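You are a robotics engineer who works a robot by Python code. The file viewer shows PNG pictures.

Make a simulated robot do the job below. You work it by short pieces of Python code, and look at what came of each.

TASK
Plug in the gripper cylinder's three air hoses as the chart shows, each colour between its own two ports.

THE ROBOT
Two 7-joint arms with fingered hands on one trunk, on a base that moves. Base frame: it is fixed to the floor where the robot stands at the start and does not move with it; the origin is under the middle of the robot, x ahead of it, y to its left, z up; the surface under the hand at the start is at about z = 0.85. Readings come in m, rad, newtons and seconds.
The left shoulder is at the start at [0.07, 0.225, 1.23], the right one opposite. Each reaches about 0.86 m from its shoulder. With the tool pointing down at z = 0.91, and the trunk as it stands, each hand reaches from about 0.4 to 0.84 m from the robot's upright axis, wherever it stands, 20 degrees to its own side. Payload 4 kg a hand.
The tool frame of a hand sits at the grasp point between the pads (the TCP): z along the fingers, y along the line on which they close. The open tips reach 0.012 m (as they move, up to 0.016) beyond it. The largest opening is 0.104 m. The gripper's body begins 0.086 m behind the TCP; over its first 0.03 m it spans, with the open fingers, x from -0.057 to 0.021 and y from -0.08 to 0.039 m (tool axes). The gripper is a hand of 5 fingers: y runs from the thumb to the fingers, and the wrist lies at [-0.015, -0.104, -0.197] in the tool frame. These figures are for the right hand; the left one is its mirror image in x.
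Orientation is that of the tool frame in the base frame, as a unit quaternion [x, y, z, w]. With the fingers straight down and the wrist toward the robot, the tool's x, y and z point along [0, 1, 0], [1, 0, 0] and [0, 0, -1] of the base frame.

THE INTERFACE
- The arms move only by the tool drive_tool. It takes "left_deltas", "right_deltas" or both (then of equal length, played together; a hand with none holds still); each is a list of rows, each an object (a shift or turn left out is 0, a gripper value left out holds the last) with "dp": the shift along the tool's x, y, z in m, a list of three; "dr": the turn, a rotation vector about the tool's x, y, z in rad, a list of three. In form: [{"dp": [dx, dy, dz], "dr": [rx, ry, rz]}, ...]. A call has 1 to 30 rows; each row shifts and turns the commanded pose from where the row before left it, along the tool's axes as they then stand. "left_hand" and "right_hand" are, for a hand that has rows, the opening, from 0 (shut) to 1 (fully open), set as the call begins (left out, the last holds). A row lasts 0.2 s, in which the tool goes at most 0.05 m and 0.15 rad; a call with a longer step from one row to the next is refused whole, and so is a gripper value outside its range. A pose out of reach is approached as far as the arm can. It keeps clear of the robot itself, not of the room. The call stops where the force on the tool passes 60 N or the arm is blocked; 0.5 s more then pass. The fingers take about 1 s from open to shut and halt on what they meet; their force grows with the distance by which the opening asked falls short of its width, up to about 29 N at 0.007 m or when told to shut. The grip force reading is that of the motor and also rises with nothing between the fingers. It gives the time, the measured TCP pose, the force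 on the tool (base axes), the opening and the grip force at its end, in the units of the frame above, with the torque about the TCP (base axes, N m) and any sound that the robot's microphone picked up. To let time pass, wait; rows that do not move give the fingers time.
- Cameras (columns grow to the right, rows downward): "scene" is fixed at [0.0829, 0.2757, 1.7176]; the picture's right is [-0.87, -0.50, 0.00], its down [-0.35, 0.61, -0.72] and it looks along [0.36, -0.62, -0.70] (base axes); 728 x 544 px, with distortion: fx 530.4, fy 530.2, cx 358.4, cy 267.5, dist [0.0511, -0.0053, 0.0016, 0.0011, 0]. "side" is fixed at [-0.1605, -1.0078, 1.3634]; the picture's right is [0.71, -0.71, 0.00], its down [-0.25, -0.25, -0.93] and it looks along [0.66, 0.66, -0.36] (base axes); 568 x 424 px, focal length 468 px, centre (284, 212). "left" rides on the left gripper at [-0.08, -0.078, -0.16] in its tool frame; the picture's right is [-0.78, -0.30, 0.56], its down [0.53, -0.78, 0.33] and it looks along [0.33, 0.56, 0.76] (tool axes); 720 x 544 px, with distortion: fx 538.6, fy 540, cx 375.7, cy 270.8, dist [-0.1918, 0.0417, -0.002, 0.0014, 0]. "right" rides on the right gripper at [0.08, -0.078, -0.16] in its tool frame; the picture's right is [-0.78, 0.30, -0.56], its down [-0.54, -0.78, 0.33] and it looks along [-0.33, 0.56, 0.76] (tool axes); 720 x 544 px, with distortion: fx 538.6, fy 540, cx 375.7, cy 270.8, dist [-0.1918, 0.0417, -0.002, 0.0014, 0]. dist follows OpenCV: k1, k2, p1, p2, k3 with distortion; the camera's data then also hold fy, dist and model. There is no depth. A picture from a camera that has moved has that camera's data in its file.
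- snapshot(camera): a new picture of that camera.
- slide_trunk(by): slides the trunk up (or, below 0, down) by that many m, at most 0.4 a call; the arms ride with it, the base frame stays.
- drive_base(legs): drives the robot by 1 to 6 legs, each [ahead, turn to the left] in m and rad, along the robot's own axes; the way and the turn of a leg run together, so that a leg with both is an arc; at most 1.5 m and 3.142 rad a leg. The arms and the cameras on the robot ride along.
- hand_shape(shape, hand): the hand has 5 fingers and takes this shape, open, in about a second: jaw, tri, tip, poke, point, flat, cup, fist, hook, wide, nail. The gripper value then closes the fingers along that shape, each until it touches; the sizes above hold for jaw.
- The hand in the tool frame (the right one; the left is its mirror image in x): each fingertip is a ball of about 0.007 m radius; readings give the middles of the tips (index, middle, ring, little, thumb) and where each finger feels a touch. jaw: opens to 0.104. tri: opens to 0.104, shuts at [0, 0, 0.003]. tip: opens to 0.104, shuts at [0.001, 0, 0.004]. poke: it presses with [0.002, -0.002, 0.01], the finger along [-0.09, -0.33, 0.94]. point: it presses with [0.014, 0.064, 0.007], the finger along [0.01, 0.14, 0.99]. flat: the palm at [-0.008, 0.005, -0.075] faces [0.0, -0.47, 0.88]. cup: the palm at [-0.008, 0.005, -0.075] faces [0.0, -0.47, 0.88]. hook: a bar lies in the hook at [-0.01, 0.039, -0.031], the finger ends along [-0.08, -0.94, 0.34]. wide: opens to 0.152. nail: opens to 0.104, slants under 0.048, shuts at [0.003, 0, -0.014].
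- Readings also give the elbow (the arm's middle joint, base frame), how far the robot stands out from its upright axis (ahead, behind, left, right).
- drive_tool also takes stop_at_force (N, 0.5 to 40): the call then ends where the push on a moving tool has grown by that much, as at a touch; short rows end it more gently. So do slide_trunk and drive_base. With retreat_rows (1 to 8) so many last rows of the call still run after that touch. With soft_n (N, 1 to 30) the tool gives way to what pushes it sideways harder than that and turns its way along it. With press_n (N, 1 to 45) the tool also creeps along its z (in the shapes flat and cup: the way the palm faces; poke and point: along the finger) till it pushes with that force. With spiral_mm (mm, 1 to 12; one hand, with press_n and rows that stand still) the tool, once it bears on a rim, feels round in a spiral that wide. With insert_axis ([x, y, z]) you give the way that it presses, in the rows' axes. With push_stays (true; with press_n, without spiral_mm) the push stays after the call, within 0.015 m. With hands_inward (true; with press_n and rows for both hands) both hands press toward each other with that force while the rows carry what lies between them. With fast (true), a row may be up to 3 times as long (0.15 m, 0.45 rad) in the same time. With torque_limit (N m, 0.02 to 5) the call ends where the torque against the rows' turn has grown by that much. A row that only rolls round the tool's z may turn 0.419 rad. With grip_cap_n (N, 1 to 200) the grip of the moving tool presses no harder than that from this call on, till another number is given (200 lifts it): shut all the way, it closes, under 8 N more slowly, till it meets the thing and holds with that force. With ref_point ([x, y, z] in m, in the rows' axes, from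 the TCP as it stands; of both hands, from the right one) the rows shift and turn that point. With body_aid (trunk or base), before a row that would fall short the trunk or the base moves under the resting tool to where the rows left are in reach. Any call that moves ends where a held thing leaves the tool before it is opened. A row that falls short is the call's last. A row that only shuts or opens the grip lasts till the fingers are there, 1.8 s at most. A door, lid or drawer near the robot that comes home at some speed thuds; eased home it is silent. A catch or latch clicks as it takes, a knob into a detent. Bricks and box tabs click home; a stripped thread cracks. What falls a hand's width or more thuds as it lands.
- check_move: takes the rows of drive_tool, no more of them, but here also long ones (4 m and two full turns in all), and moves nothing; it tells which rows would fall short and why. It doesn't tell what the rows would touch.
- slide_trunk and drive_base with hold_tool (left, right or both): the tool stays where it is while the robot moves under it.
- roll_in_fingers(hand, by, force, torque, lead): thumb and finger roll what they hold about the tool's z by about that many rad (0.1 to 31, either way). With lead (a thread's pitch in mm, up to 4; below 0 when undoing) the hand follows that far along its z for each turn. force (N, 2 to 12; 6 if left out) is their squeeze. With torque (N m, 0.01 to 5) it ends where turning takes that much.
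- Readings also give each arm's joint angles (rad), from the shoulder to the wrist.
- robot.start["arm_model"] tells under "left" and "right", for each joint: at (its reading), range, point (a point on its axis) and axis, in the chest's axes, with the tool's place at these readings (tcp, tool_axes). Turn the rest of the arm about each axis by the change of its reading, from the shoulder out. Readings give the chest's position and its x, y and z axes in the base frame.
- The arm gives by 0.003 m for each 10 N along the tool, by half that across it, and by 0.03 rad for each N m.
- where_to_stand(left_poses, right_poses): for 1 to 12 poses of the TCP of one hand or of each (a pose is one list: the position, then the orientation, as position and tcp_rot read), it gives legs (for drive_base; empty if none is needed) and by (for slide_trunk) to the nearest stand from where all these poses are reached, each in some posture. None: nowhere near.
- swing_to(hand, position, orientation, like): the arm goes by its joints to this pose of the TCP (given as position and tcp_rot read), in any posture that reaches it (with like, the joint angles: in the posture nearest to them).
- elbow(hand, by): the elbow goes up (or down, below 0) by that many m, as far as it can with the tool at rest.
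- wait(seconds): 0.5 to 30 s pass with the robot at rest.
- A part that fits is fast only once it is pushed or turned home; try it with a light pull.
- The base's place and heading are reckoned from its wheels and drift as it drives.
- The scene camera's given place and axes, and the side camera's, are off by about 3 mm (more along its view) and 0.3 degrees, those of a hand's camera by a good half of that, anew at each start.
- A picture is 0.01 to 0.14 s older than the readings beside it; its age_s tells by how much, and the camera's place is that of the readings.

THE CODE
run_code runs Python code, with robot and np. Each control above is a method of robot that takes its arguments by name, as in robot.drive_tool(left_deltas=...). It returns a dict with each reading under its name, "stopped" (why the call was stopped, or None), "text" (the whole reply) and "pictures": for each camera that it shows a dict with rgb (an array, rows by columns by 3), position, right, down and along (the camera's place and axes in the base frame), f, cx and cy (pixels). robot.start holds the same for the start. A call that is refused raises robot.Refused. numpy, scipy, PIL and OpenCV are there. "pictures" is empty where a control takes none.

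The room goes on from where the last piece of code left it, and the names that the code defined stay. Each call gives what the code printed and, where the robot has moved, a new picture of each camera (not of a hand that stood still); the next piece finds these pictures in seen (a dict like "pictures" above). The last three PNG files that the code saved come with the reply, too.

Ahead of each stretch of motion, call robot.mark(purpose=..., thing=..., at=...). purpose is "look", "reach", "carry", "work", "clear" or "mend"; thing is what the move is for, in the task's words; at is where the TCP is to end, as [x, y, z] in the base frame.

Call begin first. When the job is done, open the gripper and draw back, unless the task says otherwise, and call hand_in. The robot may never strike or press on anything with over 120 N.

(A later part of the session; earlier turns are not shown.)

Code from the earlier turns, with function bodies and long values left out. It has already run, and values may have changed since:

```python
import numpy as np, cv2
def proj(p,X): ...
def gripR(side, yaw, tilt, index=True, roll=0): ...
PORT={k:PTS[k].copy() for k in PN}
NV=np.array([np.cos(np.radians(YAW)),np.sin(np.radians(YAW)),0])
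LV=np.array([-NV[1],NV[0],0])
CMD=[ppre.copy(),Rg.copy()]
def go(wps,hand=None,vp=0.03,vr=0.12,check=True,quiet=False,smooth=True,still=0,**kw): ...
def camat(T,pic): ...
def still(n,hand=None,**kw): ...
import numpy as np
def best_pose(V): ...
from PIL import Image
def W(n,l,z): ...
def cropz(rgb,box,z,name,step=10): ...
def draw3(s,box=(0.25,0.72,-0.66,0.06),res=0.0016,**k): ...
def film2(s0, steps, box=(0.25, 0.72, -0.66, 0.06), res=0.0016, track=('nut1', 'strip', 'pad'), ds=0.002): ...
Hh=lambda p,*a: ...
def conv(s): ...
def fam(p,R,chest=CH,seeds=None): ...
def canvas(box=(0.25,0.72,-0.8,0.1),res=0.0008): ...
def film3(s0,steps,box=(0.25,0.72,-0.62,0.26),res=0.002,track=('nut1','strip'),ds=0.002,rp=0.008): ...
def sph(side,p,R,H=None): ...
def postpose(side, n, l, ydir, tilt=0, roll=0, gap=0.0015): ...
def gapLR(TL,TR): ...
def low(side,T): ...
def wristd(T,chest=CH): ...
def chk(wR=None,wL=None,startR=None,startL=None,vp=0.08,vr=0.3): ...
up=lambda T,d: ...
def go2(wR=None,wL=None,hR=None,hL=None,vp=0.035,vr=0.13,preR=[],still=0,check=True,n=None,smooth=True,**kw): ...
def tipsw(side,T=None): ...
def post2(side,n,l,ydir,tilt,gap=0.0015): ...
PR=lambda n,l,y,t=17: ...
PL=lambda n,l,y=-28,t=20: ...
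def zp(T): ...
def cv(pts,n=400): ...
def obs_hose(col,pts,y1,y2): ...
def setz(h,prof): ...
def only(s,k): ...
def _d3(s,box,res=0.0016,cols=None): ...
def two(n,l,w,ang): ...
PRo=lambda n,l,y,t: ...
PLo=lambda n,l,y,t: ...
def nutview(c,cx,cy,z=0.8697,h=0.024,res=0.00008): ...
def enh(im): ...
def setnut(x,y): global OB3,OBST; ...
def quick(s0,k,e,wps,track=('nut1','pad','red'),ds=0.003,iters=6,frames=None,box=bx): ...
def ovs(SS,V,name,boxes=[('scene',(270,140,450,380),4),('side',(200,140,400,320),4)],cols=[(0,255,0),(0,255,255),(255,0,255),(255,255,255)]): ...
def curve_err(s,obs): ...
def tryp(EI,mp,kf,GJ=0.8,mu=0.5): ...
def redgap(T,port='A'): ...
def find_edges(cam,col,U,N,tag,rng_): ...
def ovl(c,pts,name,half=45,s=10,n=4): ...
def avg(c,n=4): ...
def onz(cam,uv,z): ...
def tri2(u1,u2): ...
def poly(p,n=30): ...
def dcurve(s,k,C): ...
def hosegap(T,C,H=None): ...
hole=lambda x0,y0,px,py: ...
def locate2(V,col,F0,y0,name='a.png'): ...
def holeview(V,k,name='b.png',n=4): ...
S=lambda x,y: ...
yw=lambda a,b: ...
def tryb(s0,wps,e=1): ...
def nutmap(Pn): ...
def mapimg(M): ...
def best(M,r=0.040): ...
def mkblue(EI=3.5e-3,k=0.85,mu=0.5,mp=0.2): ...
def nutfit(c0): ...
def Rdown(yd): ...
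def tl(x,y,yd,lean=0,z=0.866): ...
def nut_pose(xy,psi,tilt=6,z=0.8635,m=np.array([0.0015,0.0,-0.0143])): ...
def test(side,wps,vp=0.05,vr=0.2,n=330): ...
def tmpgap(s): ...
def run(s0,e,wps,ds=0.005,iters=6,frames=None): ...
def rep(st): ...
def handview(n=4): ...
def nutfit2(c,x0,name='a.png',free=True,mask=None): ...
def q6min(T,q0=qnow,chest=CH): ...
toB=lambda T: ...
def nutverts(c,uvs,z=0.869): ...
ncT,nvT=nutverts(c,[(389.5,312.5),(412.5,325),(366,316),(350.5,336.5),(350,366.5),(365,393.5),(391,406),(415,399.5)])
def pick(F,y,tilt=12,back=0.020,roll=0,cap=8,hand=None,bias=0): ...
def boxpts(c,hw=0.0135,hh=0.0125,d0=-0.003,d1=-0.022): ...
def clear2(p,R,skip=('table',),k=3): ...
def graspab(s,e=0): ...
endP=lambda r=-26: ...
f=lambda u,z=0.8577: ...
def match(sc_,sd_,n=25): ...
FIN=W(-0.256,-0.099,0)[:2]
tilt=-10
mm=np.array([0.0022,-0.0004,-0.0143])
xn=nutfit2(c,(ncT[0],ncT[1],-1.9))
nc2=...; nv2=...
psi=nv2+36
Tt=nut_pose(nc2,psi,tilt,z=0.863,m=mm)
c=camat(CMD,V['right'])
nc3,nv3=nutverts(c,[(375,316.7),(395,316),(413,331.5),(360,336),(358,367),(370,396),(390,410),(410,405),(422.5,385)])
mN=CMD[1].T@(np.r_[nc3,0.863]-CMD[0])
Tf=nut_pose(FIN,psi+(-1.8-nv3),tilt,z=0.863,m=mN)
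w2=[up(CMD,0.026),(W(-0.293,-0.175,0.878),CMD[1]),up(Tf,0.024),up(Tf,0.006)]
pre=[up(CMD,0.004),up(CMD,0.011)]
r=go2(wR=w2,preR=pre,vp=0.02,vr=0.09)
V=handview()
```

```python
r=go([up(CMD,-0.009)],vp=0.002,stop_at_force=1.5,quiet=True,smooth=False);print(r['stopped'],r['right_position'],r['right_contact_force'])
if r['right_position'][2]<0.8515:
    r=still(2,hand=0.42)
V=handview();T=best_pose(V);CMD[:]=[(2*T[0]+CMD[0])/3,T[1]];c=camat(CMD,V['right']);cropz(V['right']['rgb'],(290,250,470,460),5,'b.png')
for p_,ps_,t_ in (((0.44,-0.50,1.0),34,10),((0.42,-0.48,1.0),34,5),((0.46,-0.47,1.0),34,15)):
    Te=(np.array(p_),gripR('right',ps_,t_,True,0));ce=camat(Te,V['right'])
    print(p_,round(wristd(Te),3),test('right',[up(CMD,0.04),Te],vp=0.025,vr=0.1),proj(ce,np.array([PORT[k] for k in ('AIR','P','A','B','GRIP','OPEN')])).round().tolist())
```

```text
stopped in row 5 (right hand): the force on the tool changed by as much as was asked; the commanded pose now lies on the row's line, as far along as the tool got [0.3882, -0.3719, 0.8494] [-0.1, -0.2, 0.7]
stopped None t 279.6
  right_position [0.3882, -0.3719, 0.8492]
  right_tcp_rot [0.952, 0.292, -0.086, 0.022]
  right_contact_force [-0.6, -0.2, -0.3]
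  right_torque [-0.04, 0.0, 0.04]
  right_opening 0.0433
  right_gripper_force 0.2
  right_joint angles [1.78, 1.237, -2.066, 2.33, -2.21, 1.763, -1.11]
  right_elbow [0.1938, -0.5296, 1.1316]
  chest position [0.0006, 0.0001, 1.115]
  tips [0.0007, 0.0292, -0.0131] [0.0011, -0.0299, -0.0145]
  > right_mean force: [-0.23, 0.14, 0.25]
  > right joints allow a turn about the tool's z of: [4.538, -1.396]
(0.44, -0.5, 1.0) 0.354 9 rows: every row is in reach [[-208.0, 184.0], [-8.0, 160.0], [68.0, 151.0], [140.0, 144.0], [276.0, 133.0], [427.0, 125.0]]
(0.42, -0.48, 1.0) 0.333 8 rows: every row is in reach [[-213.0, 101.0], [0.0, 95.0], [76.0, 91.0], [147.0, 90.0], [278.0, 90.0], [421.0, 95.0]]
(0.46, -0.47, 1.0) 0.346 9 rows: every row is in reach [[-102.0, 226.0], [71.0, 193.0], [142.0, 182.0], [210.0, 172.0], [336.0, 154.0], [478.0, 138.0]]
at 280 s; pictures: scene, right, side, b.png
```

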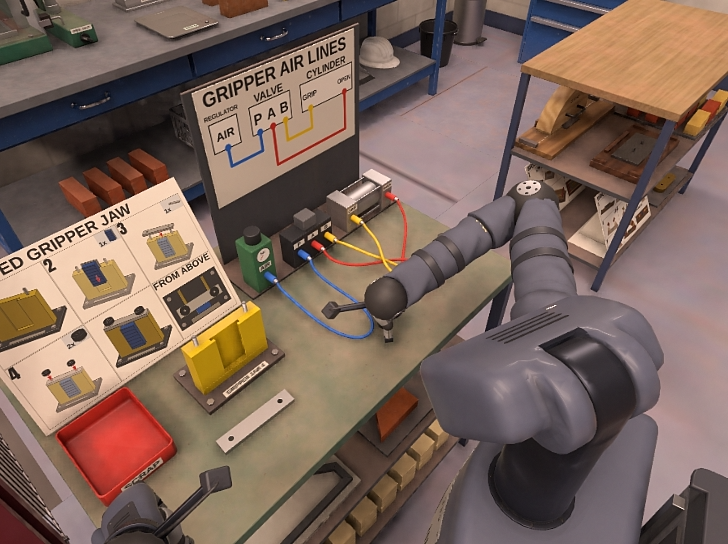

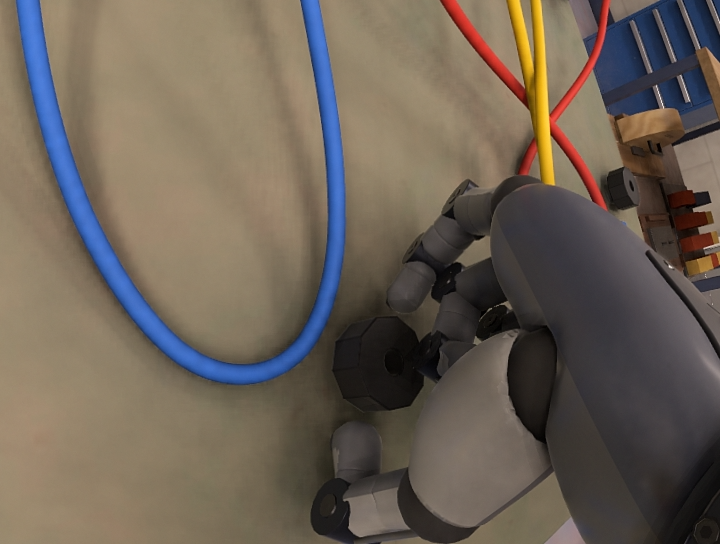

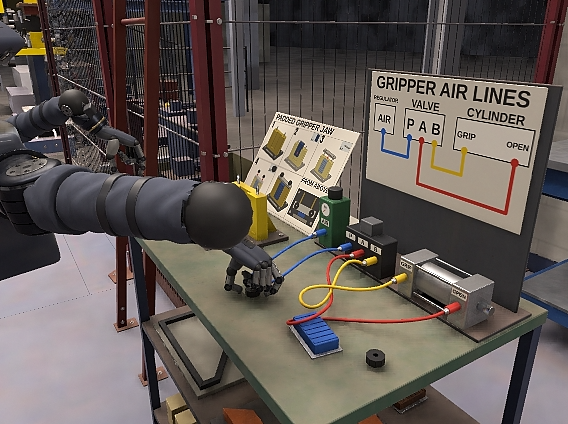

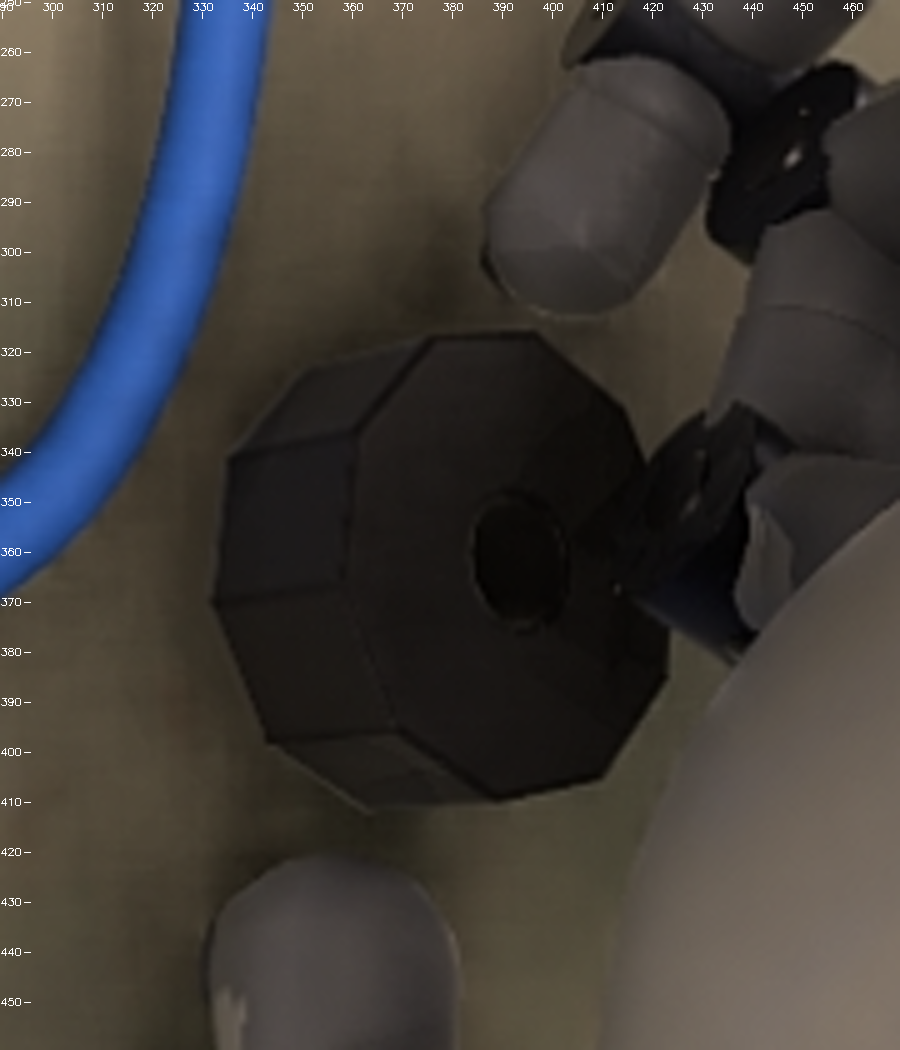

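```python
nc4,nv4=nutverts(c,[(375.5,317),(396.5,316),(414,331),(360.5,335.5),(358.5,366.5),(369,395.5),(390,409.5),(410,405),(423,385)])
print('from origin mm',np.linalg.norm(nc4-[0.4166,-0.355])*1e3)
best_=None
for p_,ps_,t_ in (((0.42,-0.37,1.03),40,15),((0.43,-0.39,1.03),40,18),((0.43,-0.36,1.03),34,18),((0.44,-0.40,1.03),48,15)):
    Te=(np.array(p_),gripR('right',ps_,t_,True,0));ce=camat(Te,V['right']);U=proj(ce,np.array([PORT[k] for k in ('AIR','P','A','B','GRIP','OPEN')]))
    tx=test('right',[up(CMD,0.04),Te],vp=0.025,vr=0.1);print(p_,round(wristd(Te),3),tx,U.round().tolist())
    m=min(U.min(),720-U[:,0].max())
    if 'every row' in tx and (best_ is None or m>best_[0]): best_=(m,Te)
Te=best_[1]
robot.mark(purpose='clear',thing='air hoses',at=[float(x) for x in Te[0]])
r=go2(wR=[up(CMD,0.045),Te],preR=[up(CMD,0.007),up(CMD,0.021)],vp=0.028,vr=0.1)
```

```text
centre [ 0.393  -0.3691  0.0157] vertex -2.0
from origin mm 27.504390117904364
(0.42, -0.37, 1.03) 0.274 8 rows: every row is in reach [[85.0, 132.0], [223.0, 126.0], [277.0, 125.0], [328.0, 124.0], [424.0, 124.0], [534.0, 126.0]]
(0.43, -0.39, 1.03) 0.287 8 rows: every row is in reach [[70.0, 165.0], [210.0, 153.0], [266.0, 149.0], [319.0, 146.0], [419.0, 141.0], [536.0, 137.0]]
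(0.43, -0.36, 1.03) 0.273 8 rows: every row is in reach [[80.0, 168.0], [216.0, 145.0], [270.0, 137.0], [320.0, 130.0], [414.0, 119.0], [522.0, 108.0]]
(0.44, -0.4, 1.03) 0.308 8 rows: every row is in reach [[92.0, 145.0], [234.0, 153.0], [291.0, 157.0], [344.0, 161.0], [446.0, 170.0], [565.0, 182.0]]
right [0.4393, -0.3985, 1.0309] err mm [-0.7  1.5  0.9] rot [-5.  1. -1.] F [0.7, 0.1, 0.1] nail 0.0436 q [2.084, 1.585, -1.688, 2.265, -1.93, 1.543, -1.688] elbow [0.0843, -0.5559, 1.1187]
left [0.4206, 0.1676, 0.9986] err mm [ 0.6 -2.4 -1.4] rot [-2.  5. -9.] F [0.2, -0.1, -0.3] tip 0.0463 q [1.267, 1.133, -0.92, 2.384, 1.325, -1.401, 1.038] elbow [0.2204, 0.5185, 1.0813]
rows 10 stopped None t 282.0 [] [0.0006, 0.0, 1.115]
at 282 s; pictures: scene, right, side
```

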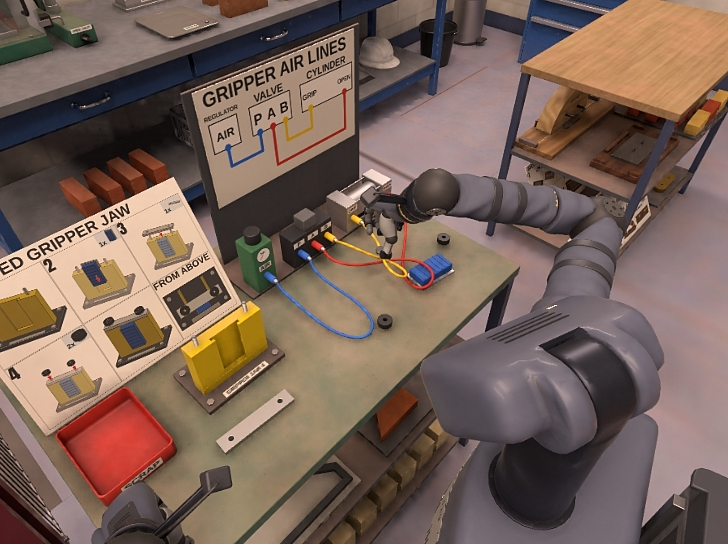

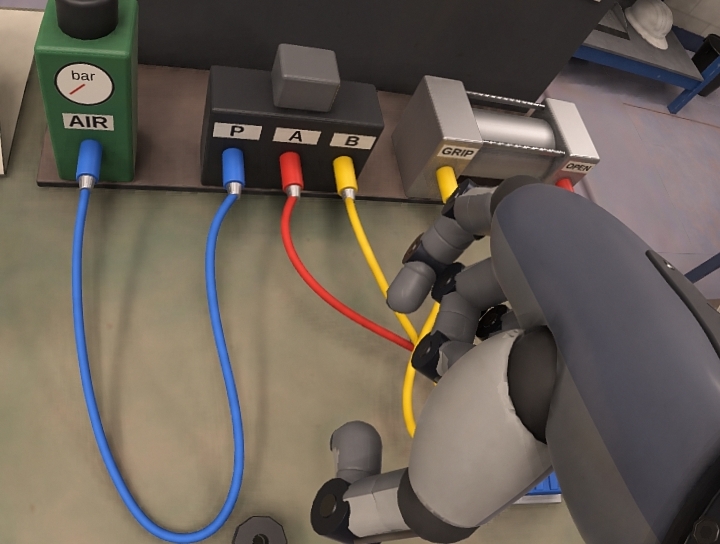

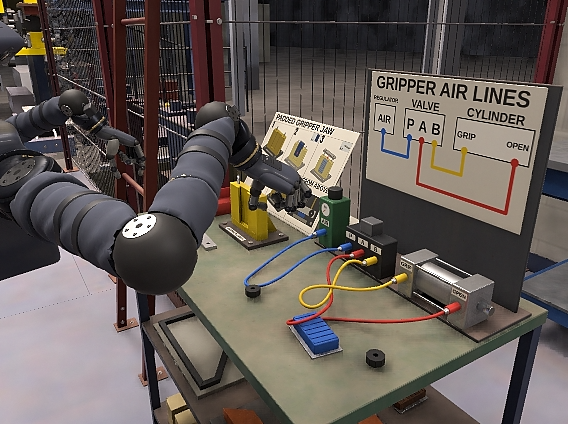

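```python
V=handview();c=camat(best_pose(V),V['right']);VS={k:avg(k) for k in ('scene','side')}
def seat(cam,keys,half,s):
    tiles=[]
    for k in keys:
        u=proj(cam,PORT[k]-0.014*NV);x0,y0=np.maximum(0,u-half).astype(int);g=cv2.resize(cam['rgb'][y0:y0+2*half,x0:x0+2*half],None,fx=s,fy=s,interpolation=cv2.INTER_CUBIC)
        for d in (0,0.028):
            for t in np.linspace(0,2*np.pi,14,endpoint=False):
                q=proj(cam,PORT[k]-d*NV+0.0073*(LV*np.cos(t)+np.array([0,0,np.sin(t)])));cv2.circle(g,tuple(int(v) for v in np.round((q-[x0,y0]+.5)*s-.5)),2,(0,255,0),-1)
        cv2.putText(g,k,(5,20),0,.7,(255,255,255),2);tiles.append(g)
    return np.hstack(tiles)
K=('AIR','P','A','B','GRIP','OPEN')
Image.fromarray(np.vstack([seat(c,K,32,5),seat(VS['side'],K,16,10)])).save('a.png')
s0=robot.start['pictures']['scene']['rgb'];s1=VS['scene']['rgb']
Image.fromarray(np.hstack([cv2.resize(i[20:544,40:480],None,fx=2,fy=2,interpolation=cv2.INTER_CUBIC) for i in (s0,s1)])).save('b.png')
Image.fromarray(cv2.resize(((s0.astype(float)+s1)/2).astype(np.uint8)[200:520,40:480],None,fx=4,fy=4,interpolation=cv2.INTER_CUBIC)).save('c.png')
```

```text
at 282 s; pictures: a.png, b.png, c.png
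```

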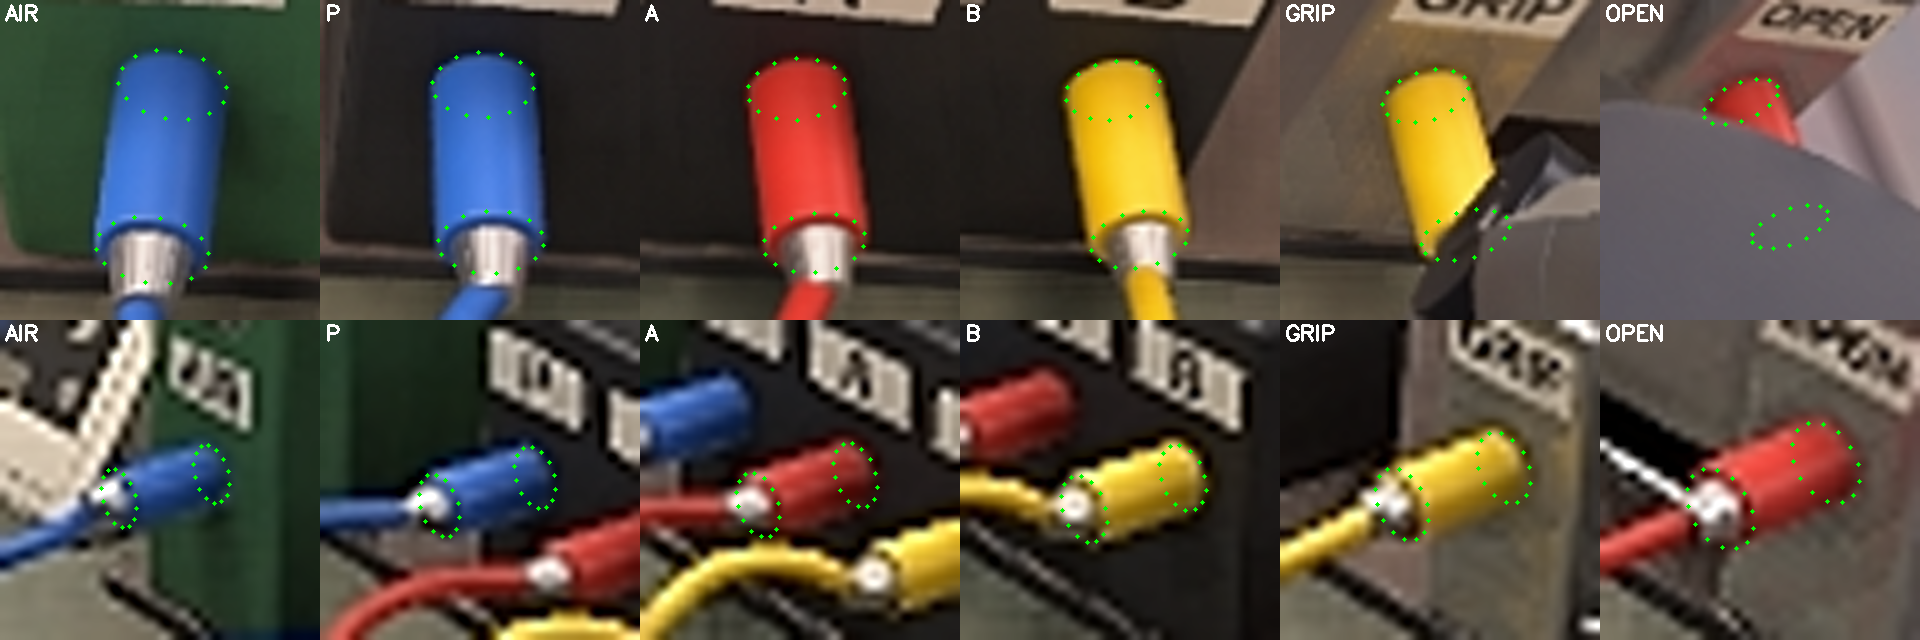

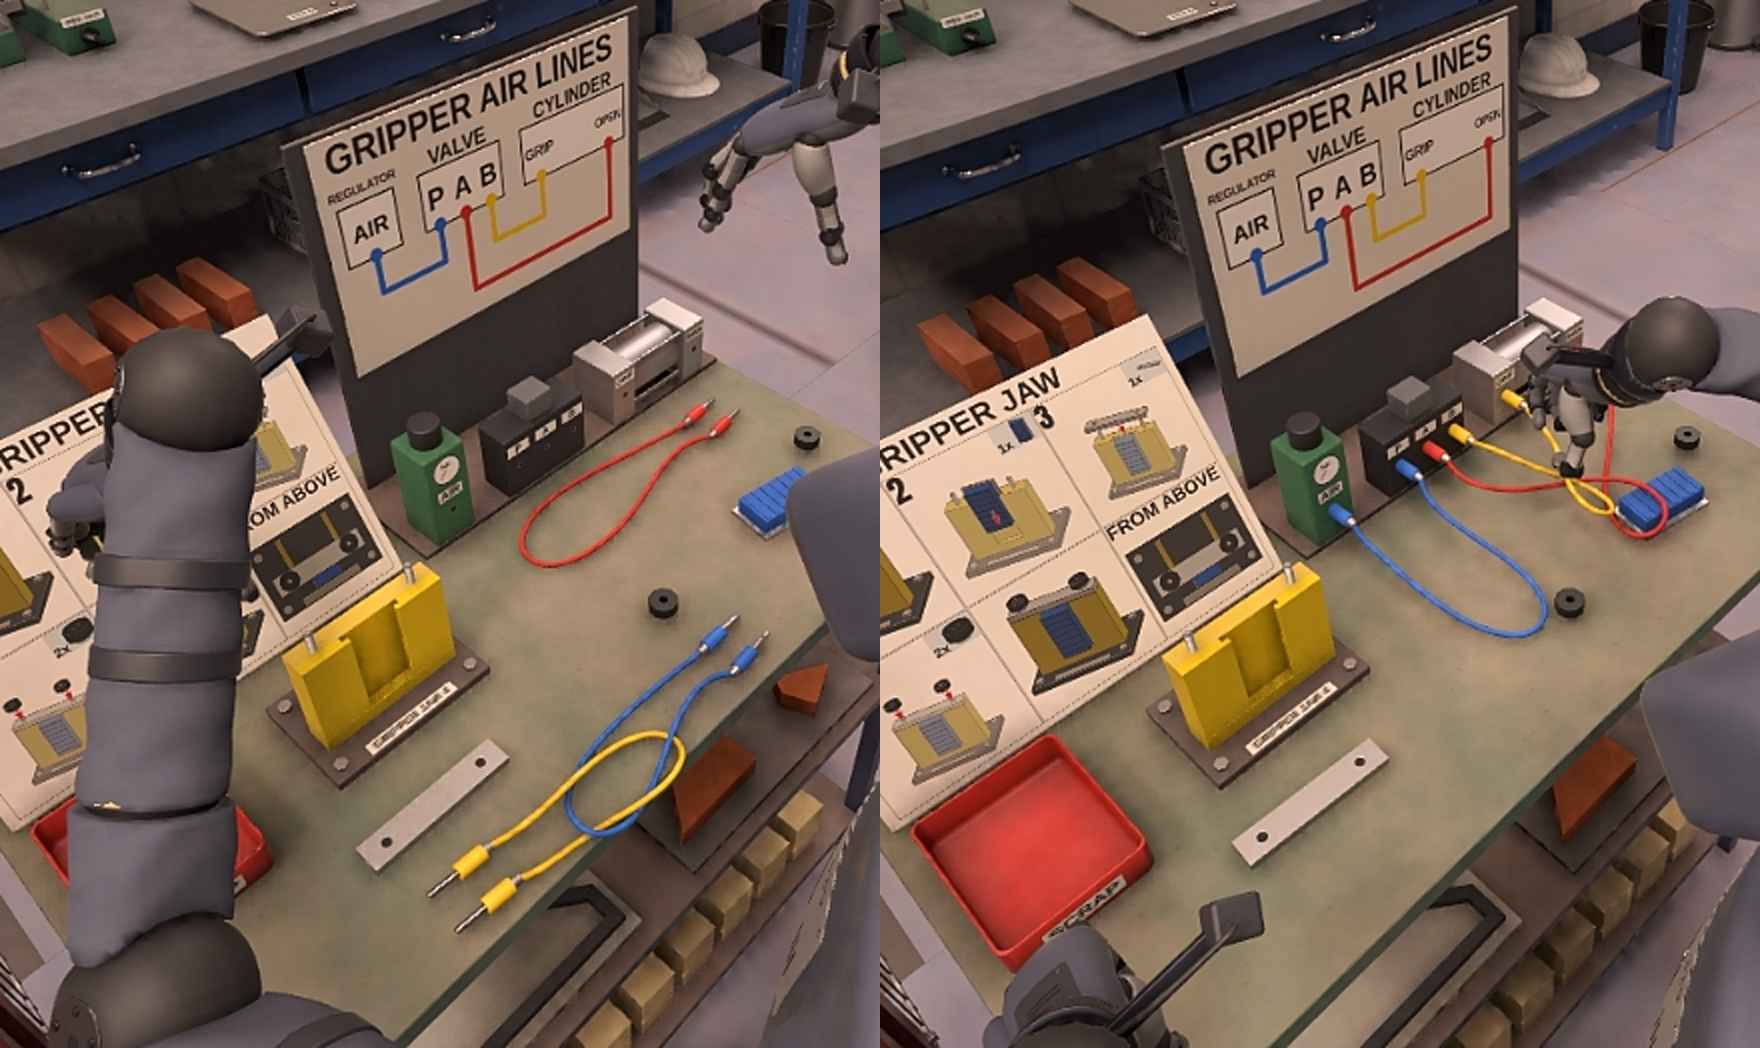

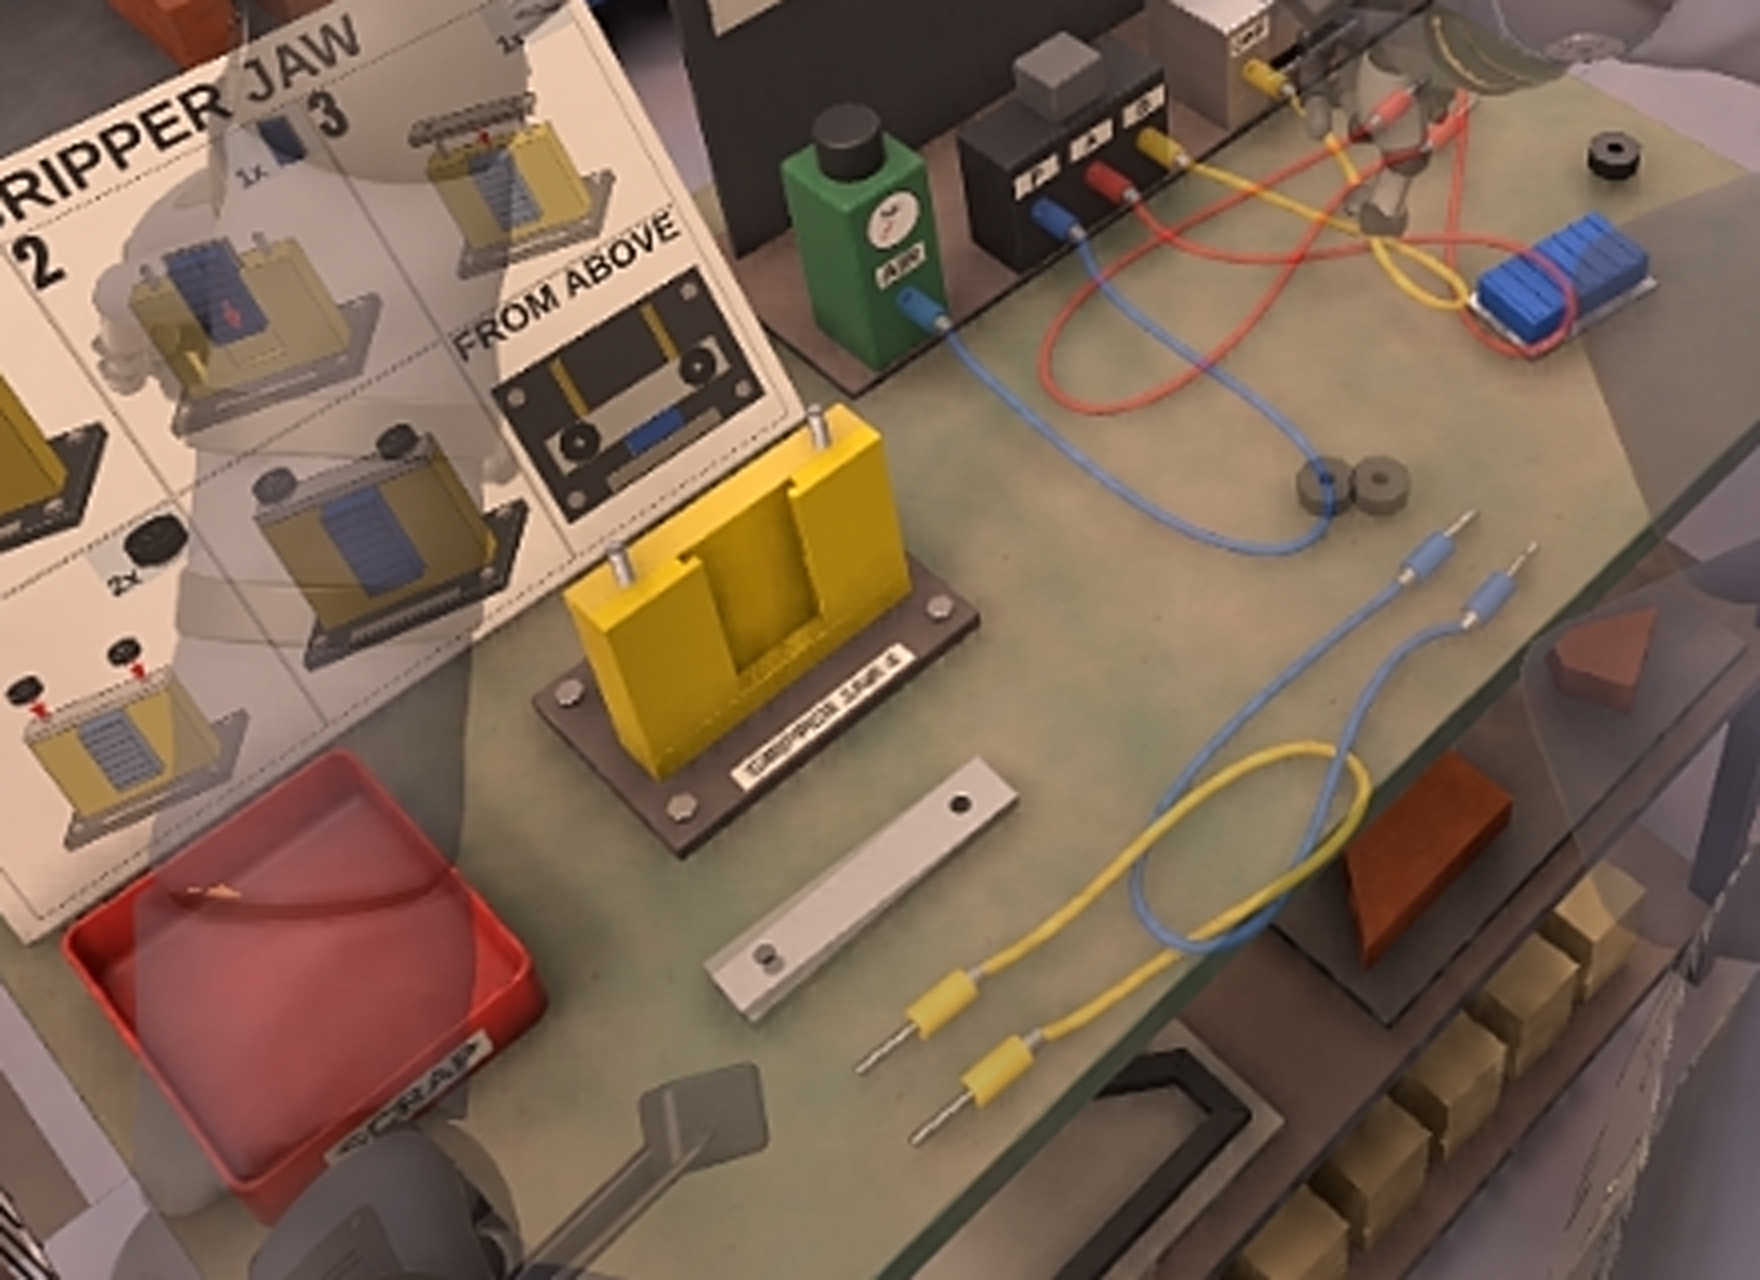

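Request:
hand_in()

```text
Handed in.
```

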